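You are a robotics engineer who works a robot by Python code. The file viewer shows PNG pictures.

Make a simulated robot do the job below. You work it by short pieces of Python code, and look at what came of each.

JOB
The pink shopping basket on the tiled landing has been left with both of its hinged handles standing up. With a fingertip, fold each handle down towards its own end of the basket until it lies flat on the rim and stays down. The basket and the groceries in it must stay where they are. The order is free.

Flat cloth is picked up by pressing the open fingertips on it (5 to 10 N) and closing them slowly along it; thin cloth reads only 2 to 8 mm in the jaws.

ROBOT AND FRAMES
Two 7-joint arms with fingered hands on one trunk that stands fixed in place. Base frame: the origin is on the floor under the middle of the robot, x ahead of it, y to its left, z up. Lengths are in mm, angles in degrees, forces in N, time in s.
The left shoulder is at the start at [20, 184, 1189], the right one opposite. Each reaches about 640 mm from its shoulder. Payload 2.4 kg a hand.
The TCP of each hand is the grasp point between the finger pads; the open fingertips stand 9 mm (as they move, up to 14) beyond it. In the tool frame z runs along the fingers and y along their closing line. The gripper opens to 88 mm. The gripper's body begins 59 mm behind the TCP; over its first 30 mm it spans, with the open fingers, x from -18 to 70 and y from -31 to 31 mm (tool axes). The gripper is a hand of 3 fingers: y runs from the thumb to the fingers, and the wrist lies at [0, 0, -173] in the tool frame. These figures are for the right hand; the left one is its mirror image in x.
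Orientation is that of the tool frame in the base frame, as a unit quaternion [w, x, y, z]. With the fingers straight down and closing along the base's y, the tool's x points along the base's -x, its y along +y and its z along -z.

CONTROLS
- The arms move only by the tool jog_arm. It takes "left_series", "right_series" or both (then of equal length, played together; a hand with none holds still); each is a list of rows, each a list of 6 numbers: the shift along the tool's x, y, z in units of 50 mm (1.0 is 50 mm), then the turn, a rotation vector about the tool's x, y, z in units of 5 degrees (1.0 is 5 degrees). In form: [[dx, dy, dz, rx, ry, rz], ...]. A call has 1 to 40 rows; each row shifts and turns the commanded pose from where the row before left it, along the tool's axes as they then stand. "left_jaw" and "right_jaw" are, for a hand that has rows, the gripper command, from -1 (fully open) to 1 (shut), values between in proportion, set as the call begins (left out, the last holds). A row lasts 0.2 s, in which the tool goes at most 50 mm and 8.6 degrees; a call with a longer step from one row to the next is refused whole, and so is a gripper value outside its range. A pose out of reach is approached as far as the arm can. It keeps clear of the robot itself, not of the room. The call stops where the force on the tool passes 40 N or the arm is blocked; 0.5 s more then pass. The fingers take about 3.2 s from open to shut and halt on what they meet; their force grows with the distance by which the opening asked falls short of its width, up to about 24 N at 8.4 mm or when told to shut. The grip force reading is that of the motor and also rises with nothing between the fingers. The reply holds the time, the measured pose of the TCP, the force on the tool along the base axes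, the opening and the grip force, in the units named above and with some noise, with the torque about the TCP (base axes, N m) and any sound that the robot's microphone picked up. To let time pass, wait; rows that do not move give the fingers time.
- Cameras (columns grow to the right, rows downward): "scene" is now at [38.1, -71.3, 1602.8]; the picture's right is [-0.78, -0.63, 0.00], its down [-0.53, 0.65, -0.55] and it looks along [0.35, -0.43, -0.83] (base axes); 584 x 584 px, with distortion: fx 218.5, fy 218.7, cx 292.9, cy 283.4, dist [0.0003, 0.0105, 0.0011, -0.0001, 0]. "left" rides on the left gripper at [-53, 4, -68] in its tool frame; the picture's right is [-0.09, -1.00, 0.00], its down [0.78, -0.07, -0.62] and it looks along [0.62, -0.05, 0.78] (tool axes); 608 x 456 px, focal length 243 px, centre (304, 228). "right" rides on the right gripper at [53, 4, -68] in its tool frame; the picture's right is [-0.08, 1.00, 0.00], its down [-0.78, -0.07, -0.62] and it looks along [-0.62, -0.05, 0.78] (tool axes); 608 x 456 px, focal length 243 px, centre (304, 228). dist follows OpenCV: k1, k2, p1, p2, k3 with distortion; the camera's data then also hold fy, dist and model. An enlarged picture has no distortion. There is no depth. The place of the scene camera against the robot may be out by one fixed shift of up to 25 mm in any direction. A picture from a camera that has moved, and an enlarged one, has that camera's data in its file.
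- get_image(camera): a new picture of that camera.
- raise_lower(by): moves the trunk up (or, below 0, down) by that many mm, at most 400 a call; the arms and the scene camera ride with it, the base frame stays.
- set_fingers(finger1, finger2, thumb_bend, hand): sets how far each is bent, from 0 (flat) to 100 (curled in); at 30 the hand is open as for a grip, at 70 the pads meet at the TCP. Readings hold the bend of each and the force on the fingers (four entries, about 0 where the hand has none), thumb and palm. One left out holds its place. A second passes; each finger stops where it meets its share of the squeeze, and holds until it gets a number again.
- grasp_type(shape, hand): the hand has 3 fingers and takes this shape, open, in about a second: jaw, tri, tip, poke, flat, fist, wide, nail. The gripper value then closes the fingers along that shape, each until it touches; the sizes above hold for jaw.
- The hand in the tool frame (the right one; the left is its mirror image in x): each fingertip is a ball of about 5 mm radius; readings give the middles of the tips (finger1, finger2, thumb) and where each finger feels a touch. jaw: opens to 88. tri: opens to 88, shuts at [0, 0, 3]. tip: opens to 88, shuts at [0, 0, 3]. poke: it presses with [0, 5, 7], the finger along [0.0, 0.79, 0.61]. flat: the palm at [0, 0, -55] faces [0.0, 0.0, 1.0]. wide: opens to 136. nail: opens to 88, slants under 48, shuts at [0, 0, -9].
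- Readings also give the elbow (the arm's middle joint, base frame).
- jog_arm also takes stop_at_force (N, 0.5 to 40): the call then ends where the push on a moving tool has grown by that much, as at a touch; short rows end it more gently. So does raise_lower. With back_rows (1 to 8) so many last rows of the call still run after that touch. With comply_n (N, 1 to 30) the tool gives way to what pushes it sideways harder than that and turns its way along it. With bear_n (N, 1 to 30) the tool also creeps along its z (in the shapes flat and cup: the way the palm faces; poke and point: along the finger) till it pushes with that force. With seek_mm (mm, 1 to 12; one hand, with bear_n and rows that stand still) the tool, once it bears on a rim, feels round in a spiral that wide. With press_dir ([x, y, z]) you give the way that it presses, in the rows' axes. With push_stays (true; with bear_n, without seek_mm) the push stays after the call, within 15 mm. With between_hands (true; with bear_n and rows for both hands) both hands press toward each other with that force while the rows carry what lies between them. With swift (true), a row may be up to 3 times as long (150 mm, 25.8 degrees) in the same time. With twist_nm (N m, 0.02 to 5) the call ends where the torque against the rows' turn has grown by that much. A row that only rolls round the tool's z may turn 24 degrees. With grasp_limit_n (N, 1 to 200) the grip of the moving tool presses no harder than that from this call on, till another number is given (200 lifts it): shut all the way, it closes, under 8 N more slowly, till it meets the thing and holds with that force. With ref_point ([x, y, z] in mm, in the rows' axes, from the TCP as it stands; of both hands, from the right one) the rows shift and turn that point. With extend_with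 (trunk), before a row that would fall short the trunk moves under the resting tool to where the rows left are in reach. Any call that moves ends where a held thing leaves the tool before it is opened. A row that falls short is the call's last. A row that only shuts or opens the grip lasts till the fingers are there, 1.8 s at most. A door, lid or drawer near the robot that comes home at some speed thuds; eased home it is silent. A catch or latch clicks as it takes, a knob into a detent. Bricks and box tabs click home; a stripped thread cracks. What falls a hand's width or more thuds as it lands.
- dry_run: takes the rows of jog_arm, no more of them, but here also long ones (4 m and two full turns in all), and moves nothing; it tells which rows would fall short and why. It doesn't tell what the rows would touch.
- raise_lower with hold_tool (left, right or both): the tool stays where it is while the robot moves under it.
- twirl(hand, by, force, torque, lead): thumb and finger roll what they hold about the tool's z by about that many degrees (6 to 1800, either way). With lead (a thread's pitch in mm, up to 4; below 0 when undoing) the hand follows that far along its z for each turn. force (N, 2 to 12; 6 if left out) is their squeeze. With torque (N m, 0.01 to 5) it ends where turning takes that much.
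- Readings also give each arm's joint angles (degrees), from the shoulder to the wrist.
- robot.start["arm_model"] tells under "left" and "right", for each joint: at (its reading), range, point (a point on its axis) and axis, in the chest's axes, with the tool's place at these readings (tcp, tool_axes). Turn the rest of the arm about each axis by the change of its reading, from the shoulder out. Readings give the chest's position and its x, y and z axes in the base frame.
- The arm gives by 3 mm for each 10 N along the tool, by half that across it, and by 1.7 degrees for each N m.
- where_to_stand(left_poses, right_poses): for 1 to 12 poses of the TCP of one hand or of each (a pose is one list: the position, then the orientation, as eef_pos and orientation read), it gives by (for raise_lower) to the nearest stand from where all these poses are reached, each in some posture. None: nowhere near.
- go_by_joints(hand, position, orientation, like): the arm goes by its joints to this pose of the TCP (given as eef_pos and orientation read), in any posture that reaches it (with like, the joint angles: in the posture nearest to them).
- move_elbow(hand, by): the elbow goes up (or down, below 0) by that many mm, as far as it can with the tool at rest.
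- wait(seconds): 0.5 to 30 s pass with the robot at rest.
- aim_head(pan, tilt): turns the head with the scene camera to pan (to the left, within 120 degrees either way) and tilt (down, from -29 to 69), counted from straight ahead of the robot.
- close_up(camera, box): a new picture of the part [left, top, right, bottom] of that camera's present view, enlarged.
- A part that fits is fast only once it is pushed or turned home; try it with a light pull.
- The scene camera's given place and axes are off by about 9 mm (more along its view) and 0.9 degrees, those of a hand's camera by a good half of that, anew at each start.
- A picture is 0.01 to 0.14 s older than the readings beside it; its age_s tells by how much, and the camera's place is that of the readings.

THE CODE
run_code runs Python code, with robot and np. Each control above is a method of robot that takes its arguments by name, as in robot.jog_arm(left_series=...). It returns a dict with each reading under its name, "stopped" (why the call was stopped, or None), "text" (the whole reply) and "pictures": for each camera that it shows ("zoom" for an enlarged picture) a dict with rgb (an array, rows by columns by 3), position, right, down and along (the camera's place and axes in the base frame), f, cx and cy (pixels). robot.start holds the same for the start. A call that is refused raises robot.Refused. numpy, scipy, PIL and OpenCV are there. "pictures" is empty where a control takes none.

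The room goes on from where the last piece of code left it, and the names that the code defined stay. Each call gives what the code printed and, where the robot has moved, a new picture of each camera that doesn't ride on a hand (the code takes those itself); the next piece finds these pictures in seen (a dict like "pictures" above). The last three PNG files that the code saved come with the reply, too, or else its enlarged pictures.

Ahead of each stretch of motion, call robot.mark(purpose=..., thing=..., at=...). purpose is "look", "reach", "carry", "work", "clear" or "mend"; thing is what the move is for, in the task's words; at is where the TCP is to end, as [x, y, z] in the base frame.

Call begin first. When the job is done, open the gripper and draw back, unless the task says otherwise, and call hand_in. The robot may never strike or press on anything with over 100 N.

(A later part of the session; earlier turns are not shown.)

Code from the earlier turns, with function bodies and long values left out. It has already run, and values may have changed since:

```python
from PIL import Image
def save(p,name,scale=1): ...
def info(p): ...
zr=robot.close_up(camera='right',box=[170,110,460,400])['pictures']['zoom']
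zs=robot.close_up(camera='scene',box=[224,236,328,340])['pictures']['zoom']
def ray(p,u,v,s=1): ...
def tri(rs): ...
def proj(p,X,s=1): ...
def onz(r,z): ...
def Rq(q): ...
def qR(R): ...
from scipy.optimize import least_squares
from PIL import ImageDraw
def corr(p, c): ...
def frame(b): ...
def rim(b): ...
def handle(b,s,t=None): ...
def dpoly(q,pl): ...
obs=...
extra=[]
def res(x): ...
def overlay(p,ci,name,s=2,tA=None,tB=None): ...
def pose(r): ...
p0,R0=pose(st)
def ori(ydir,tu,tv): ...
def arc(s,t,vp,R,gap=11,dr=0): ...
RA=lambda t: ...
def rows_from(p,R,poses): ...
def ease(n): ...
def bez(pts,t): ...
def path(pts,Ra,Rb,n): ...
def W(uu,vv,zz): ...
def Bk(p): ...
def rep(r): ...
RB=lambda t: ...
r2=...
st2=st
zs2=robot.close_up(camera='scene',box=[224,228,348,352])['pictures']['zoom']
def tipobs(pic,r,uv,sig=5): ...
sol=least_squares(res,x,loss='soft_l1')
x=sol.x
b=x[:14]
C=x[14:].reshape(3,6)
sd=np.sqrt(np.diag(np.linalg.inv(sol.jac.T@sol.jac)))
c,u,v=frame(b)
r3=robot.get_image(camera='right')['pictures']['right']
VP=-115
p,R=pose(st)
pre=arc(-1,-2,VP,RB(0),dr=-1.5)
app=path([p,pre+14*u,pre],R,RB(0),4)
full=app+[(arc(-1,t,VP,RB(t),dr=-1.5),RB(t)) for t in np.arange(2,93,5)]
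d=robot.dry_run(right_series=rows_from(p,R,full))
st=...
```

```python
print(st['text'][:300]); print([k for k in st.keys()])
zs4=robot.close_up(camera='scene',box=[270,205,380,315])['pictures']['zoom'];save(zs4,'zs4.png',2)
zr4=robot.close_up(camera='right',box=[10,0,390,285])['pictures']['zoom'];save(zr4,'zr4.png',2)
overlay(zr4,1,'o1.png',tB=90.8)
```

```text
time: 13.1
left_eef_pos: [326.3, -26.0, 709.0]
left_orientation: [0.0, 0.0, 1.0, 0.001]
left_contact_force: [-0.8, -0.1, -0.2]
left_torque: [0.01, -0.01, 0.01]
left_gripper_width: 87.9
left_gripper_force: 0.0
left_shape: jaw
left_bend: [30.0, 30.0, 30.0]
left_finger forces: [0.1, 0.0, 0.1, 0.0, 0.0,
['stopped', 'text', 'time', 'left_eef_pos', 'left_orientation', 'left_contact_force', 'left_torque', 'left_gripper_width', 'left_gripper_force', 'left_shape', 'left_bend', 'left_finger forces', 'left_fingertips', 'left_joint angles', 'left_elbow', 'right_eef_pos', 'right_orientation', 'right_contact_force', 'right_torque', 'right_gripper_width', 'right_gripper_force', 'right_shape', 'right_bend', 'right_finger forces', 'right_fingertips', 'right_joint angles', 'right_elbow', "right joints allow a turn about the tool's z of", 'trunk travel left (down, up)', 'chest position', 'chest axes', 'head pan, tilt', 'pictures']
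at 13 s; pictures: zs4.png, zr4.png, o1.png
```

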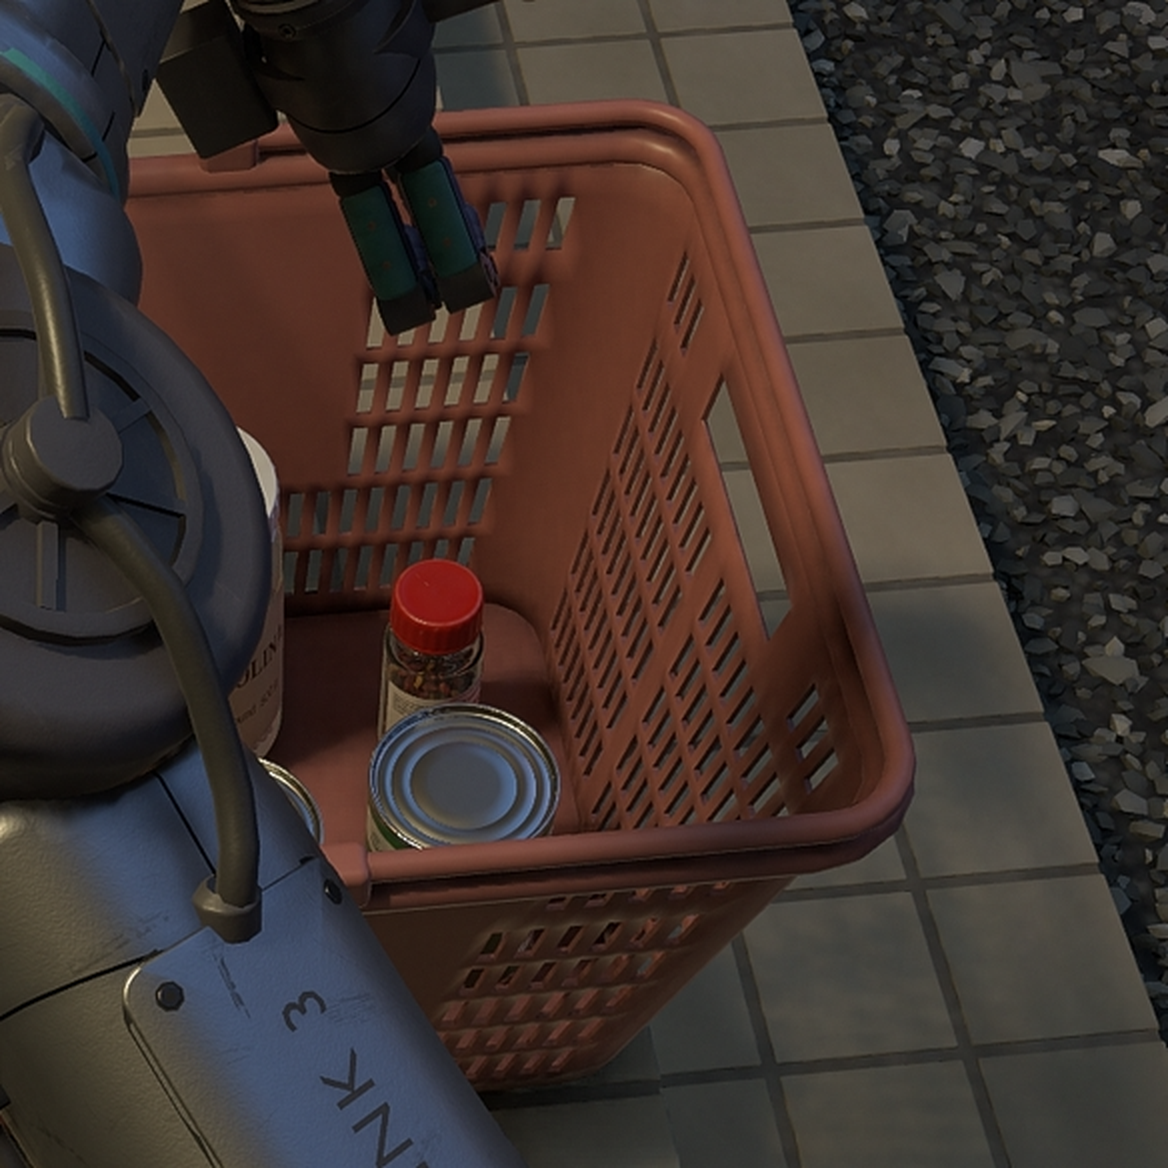

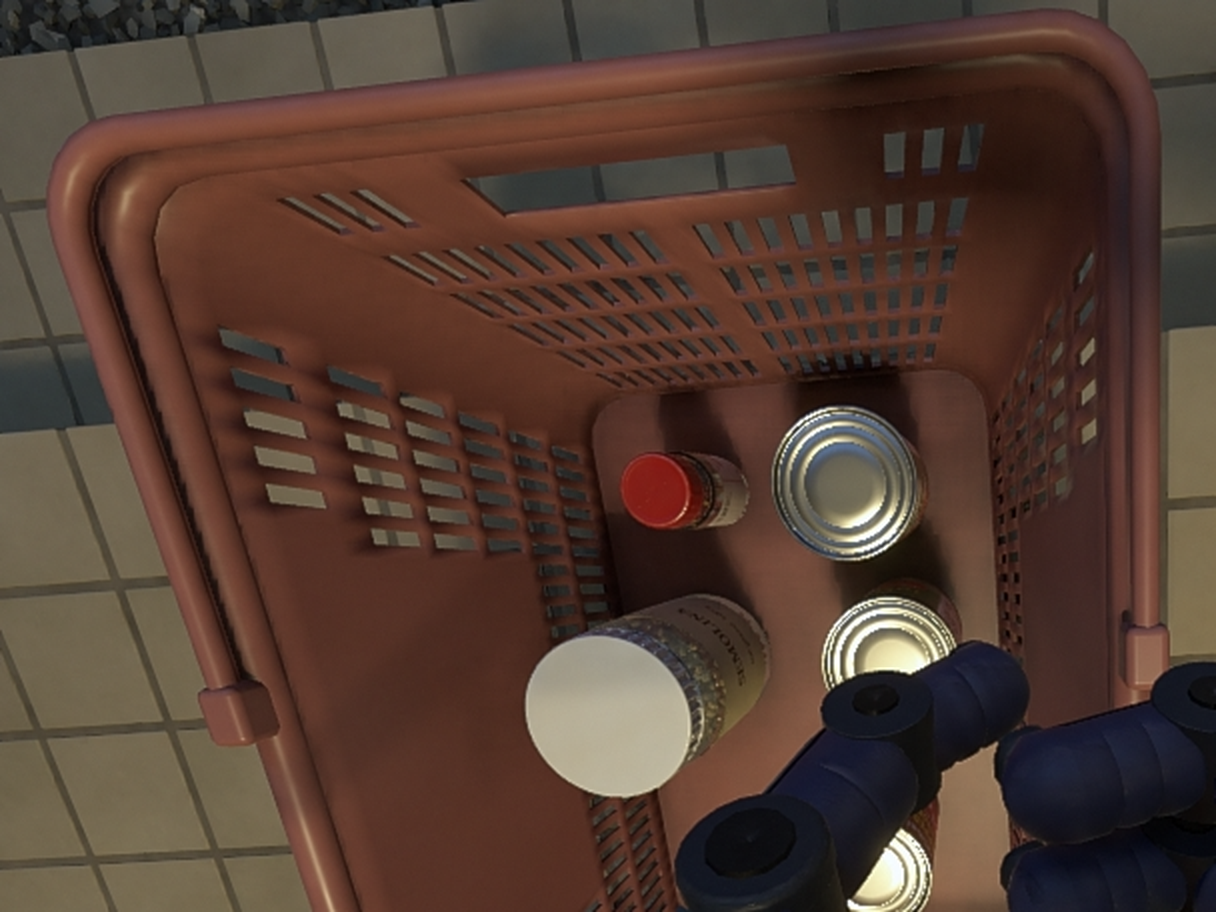

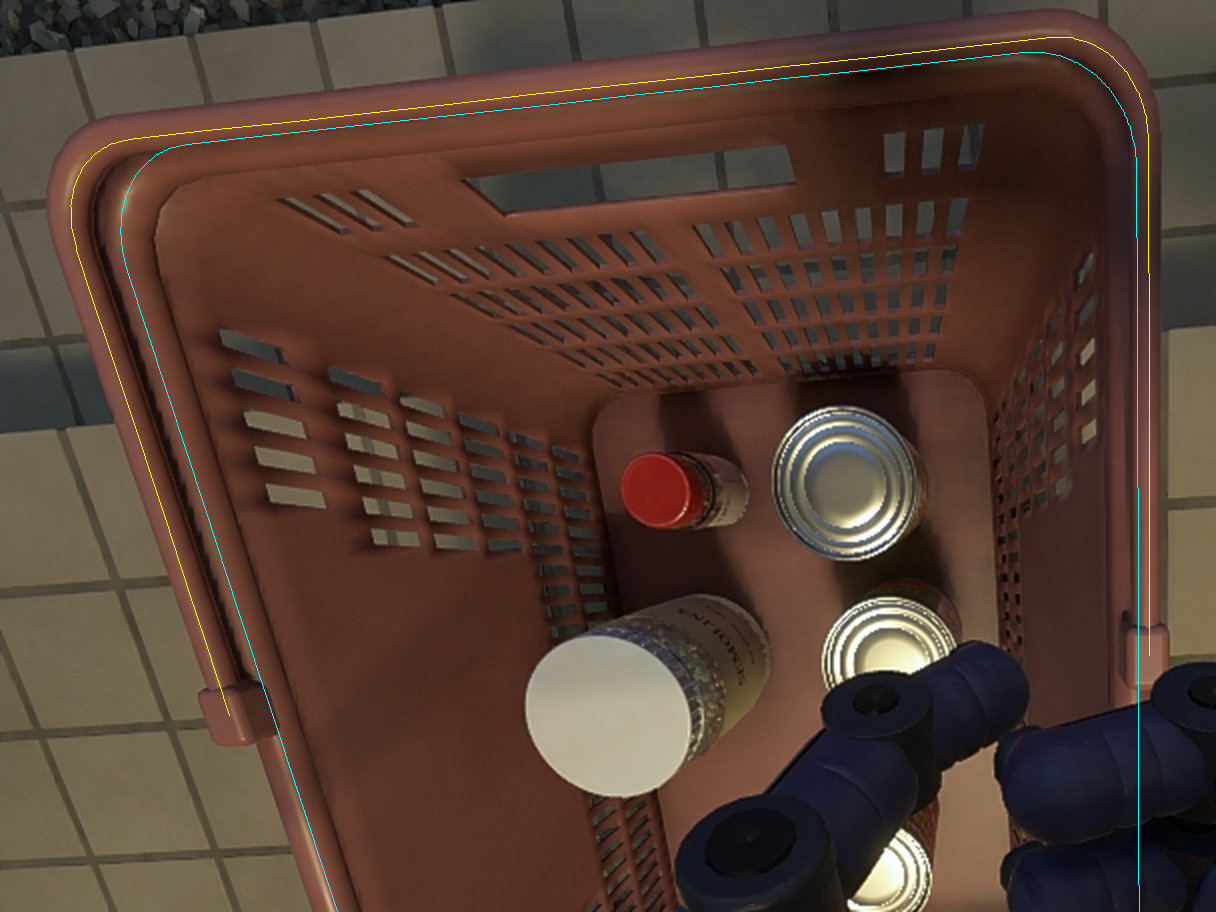

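```python
VP=-120
RA2=ori(-v,18,5)
p,R=pose(st)
pre=arc(1,-3,VP,RA2,dr=-1)
app=path([p,pre],R,RA2,7)
push=[(arc(1,t,VP,RA2,dr=-1),RA2) for t in np.arange(-1.5,15.1,1.5)]
d=robot.dry_run(right_series=rows_from(p,R,app+push));print(d['text'])
if d['text'].startswith('every row'):
    robot.mark(purpose='reach',thing='left handle of the pink shopping basket',at=pre.round().tolist())
    st=robot.jog_arm(right_series=rows_from(p,R,app));rep(st)
    p,R=pose(st)
    if st['stopped'] is None and np.linalg.norm(p-pre)<8:
        robot.mark(purpose='work',thing='left handle of the pink shopping basket',at=push[-1][0].round().tolist())
        st=robot.jog_arm(right_series=rows_from(p,R,push),stop_at_force=5);rep(st);print(push[-1][0],st['right_eef_pos'],[k for k in st if 'sound' in k])
    r5=robot.get_image(camera='right')['pictures']['right'];overlay(r5,1,'o1.png',tA=15,tB=90)
```

```text
every row is in reach
right fingertips at the last pose, as now bent (base frame): [[406.0, -334.0, 881.0], [417.0, -323.0, 886.0], [423.0, -330.0, 861.0]]
t 14.8 stop None tip(b) [  37.1 -119.9  864. ] F(u,v,z) [ 0.8  0.3 -0.4] ff [0.1, 0.0, 0.0, 0.1, 0.0, 0.1] q [132.0, 2.2, -62.8, 71.0, -120.6, 82.9, -15.7] elb [204.5, -216.6, 1040.9] chest 887.8
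t 17.7 stop None tip(b) [  97.9 -118.8  858.8] F(u,v,z) [-0.6 -0.4  0.6] ff [0.1, 0.0, 0.1, 0.0, 0.0, 0.0] q [127.7, -1.8, -59.6, 64.3, -117.3, 82.6, -6.4] elb [218.2, -196.8, 1025.1] chest 887.8
[ 423.07854314 -327.96627101  863.00395347] [423.7, -328.7, 861.9] []
at 18 s; pictures: scene, o1.png
```

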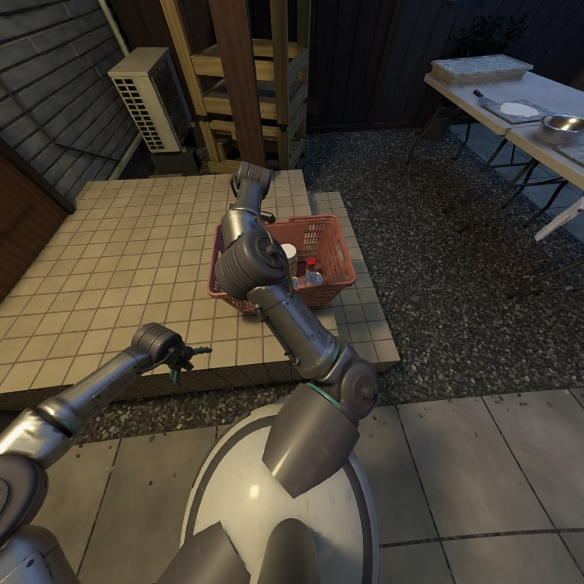

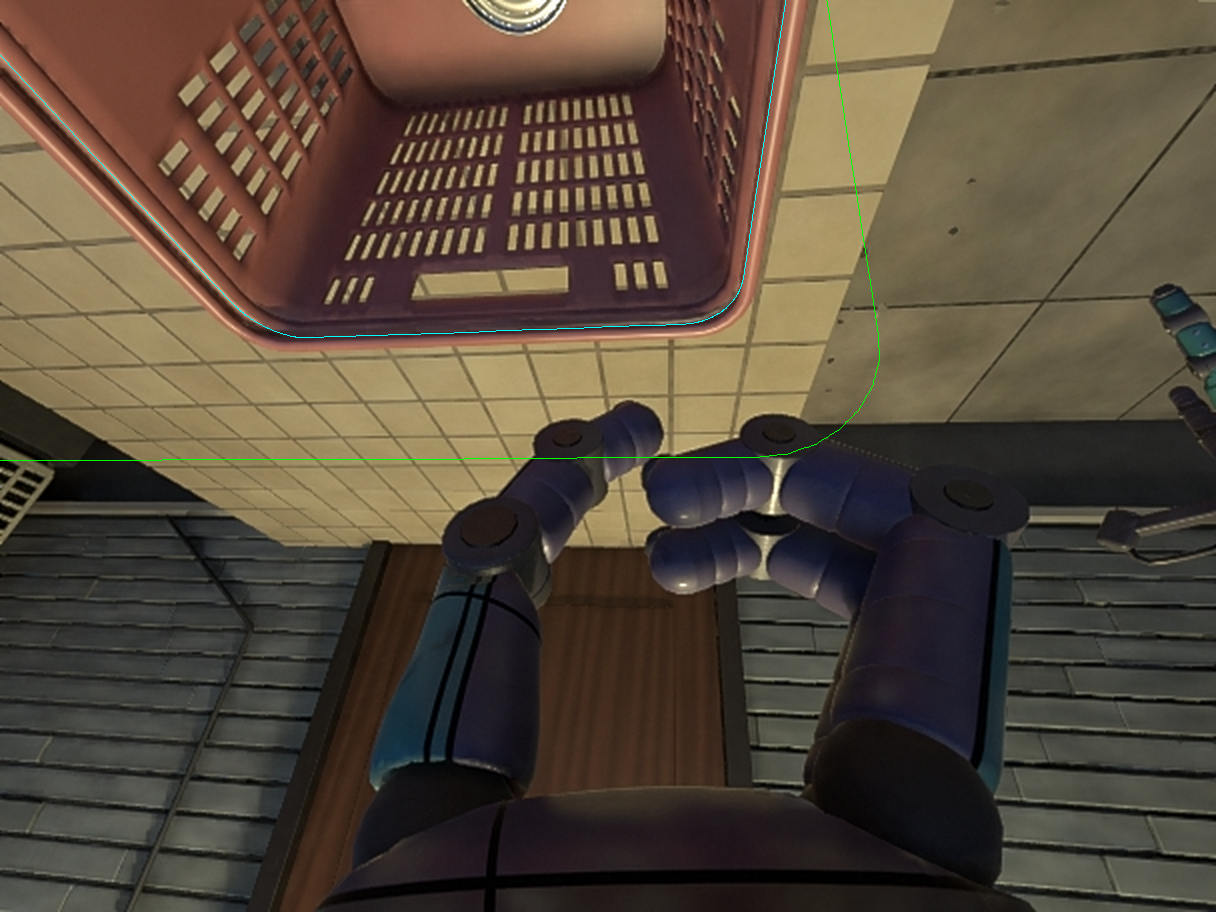

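```python
zr5=robot.close_up(camera='right',box=[0,0,420,200])['pictures']['zoom'];overlay(zr5,1,'o1.png',tA=90.5,tB=90.5)
zs5=robot.close_up(camera='scene',box=[198,255,268,325])['pictures']['zoom'];save(zs5,'zs5.png',1.5)
l5=robot.get_image(camera='left')['pictures']['left'];overlay(l5,2,'o2.png',tA=90.5,tB=90.5)
p,R=pose(st)
for goal in (np.array([90,-470,850.]),np.array([60,-480,830.])):
    rows=rows_from(p,R,path([p,np.array([280,-470,865.]),goal],R,R0,14))
    print(Bk(goal),robot.dry_run(right_series=rows)['text'])
```

```text
[-238.4 -255.1  850. ] every row is in reach
right fingertips at the last pose, as now bent (base frame): [[82.0, -462.0, 873.0], [98.0, -462.0, 873.0], [90.0, -469.0, 848.0]]
[-266.7 -269.3  830. ] every row is in reach
right fingertips at the last pose, as now bent (base frame): [[52.0, -472.0, 852.0], [68.0, -472.0, 853.0], [60.0, -479.0, 827.0]]
at 18 s; pictures: scene, o1.png, zs5.png, o2.png
```

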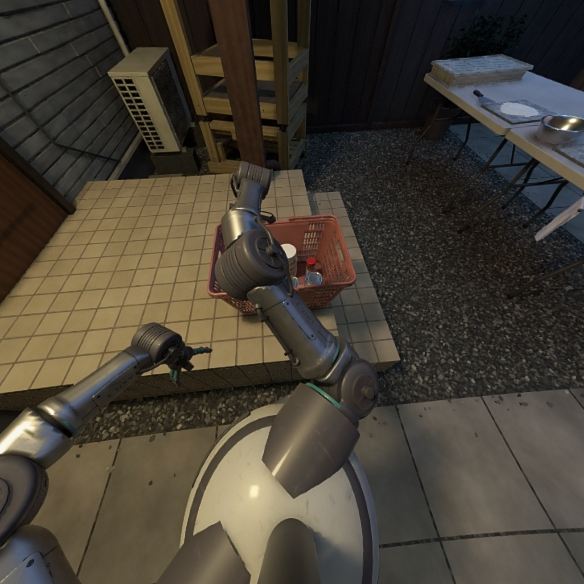

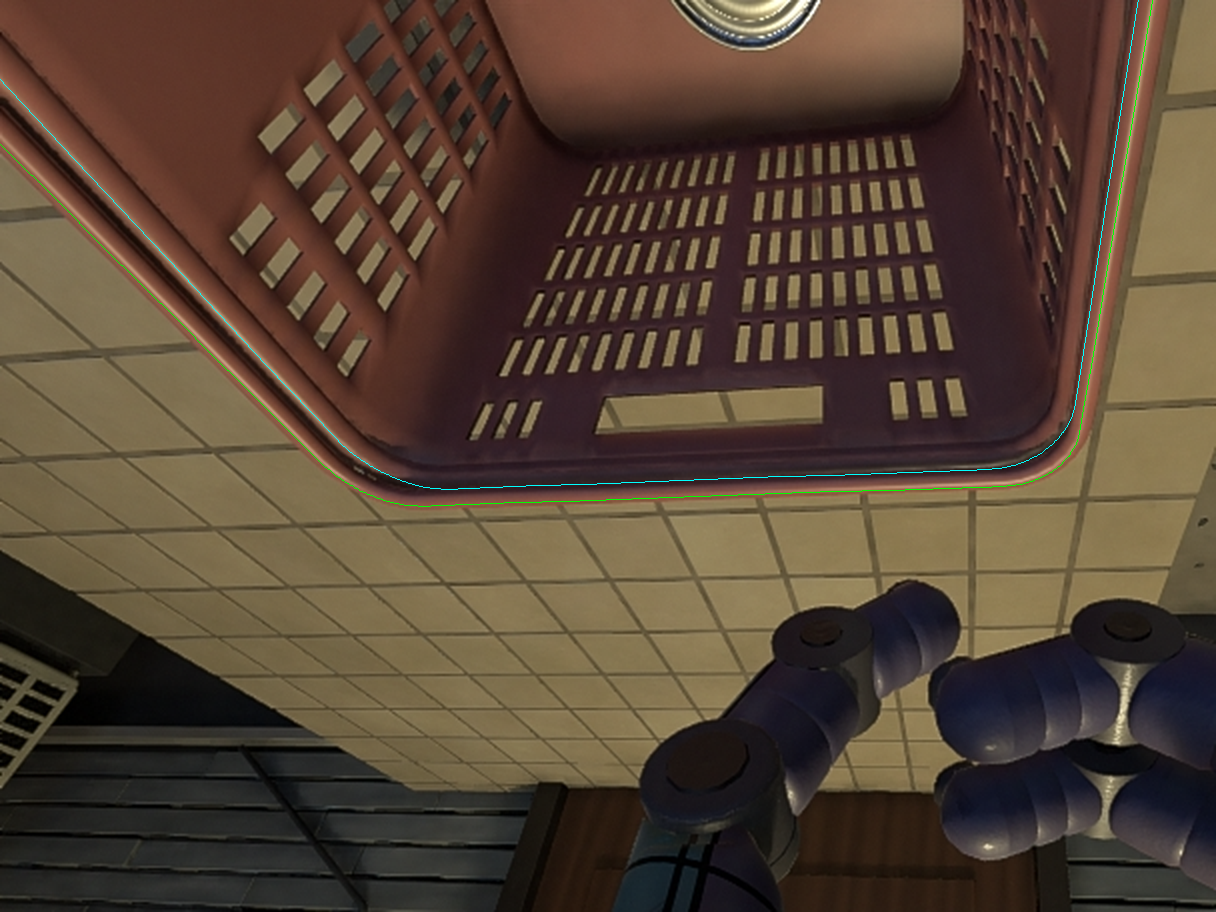

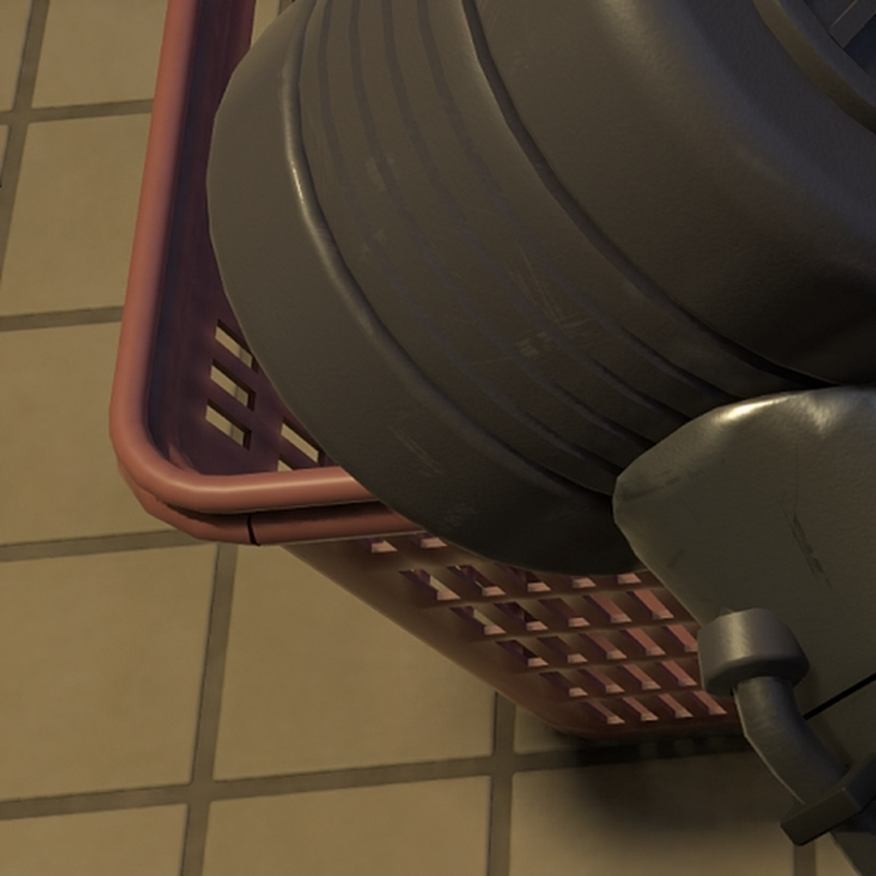

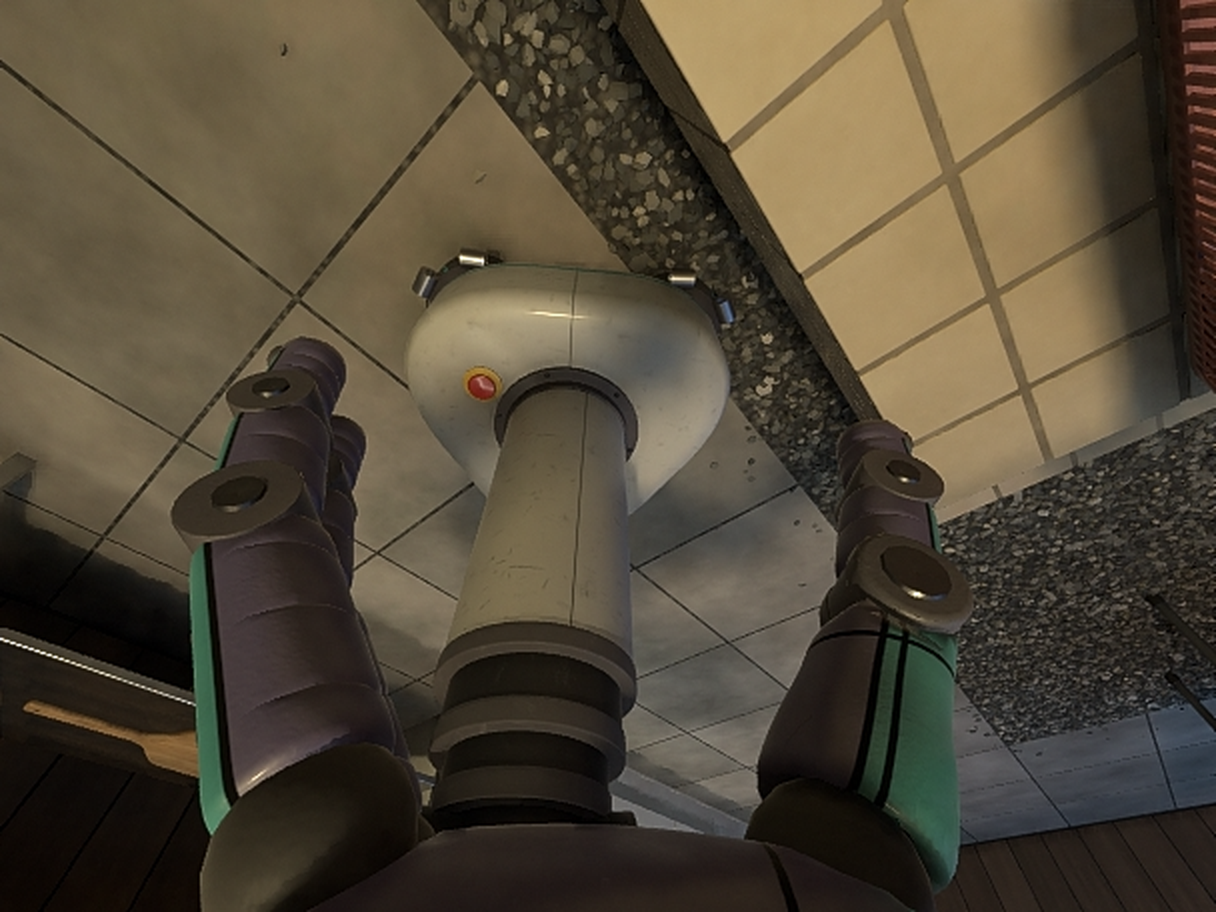

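```python
goal=np.array([90,-470,850.])
robot.mark(purpose='clear',thing='pink shopping basket',at=goal.tolist())
st=robot.jog_arm(right_series=rows_from(p,R,path([p,np.array([270,-440,865.]),goal],R,R0,11)));rep(st)
st=robot.grasp_type(shape='jaw',hand='right');print(st['right_gripper_width'],st['right_bend'])
zs6=robot.close_up(camera='scene',box=[200,185,365,350])['pictures']['zoom'];save(zs6,'zs6.png',2)
r6=robot.get_image(camera='right')['pictures']['right'];overlay(r6,1,'o1.png',tA=90.5,tB=90.5)
# start positions of the groceries, drawn on the last pictures
ps,ps2,pr=corr(zs,C[0]),corr(zs2,C[0]),corr(zr,C[1])
G=[tri([ray(a,*ua,2),ray(pr,*ub,2)])[0] for a,ua,ub in ((ps,(722,594),(498,434)),(ps,(497,870),(692,388)),(ps,(765,893),(603,286)),(ps2,(807,784),(490,226)),(ps2,(791,637),(410,307)))]
for name,pic,ci in (('zs6.png',zs6,0),('o1.png',r6,1)):
    im=Image.open(name);d=ImageDraw.Draw(im)
    for q in proj(corr(pic,C[ci]),np.array(G),2): d.ellipse([q[0]-4,q[1]-4,q[0]+4,q[1]+4],outline='magenta',width=2)
    im.save(name)
```

```text
t 20.3 stop None tip(b) [-237.8 -255.   846.3] F(u,v,z) [-0.3  0.4  0.4] ff [0.0, 0.0, 0.1, 0.0, 0.0, 0.0] q [142.7, 12.8, -96.1, 104.7, -139.0, 72.5, -22.4] elb [155.9, -260.7, 1071.5] chest 888.3
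87.4 [31.0, 31.0, 30.0]
at 21 s; pictures: scene, zs6.png, o1.png
```

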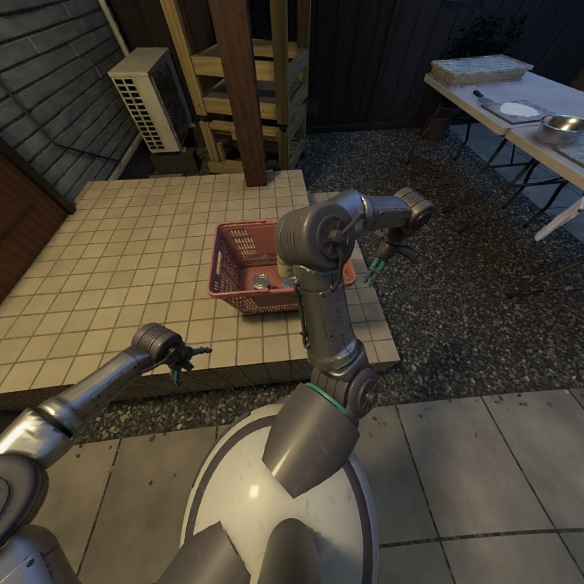

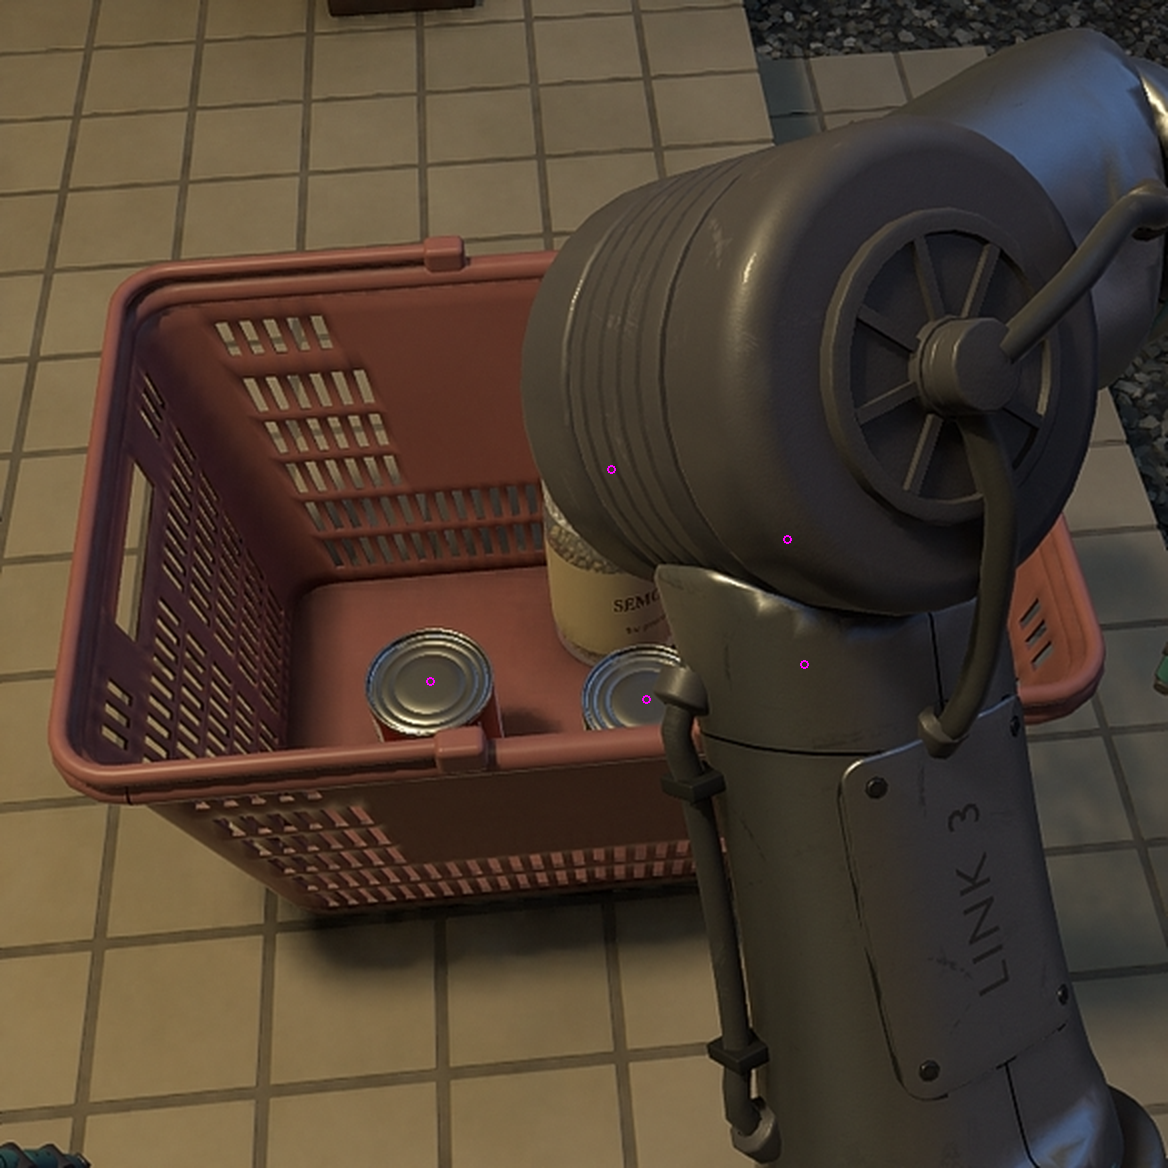

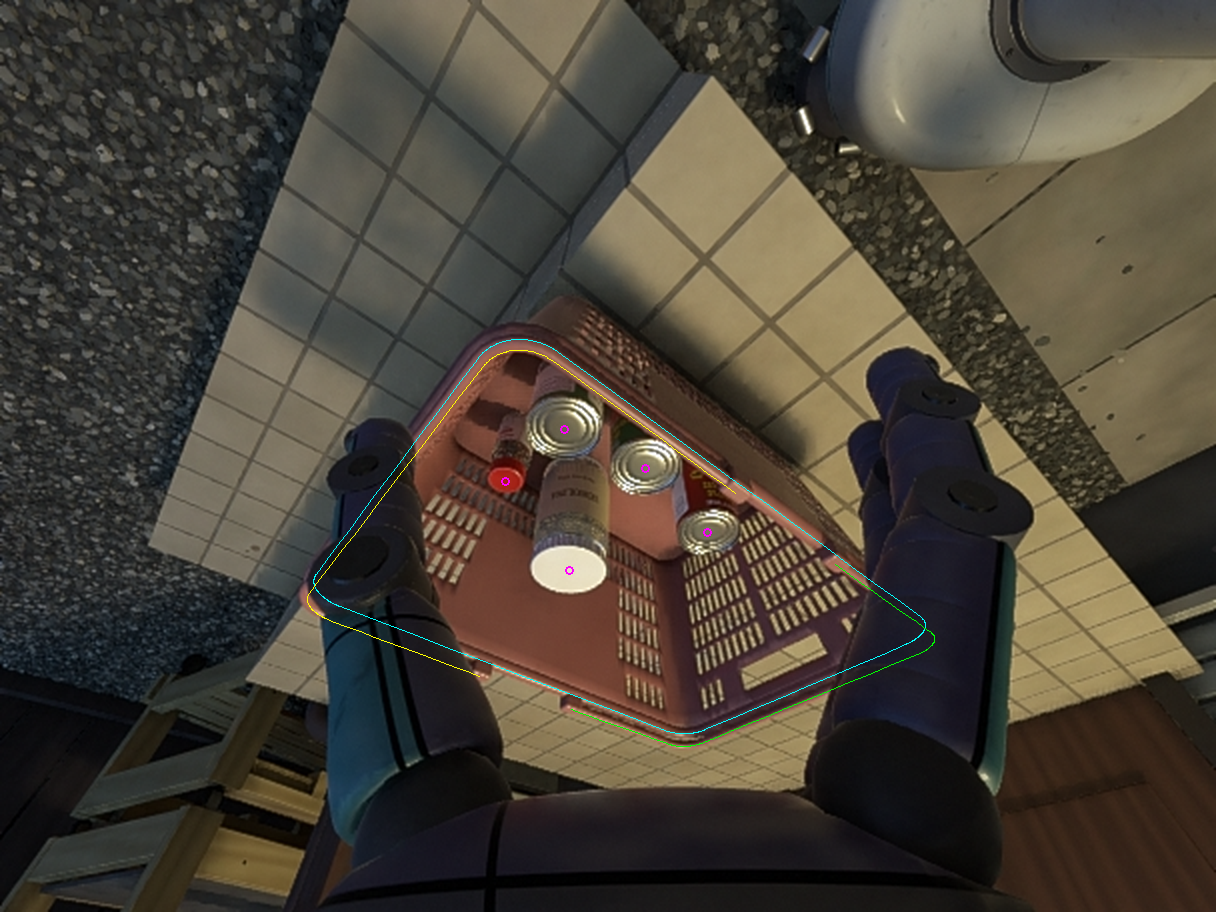

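Request:
hand_in()

```text
Handed in.
```

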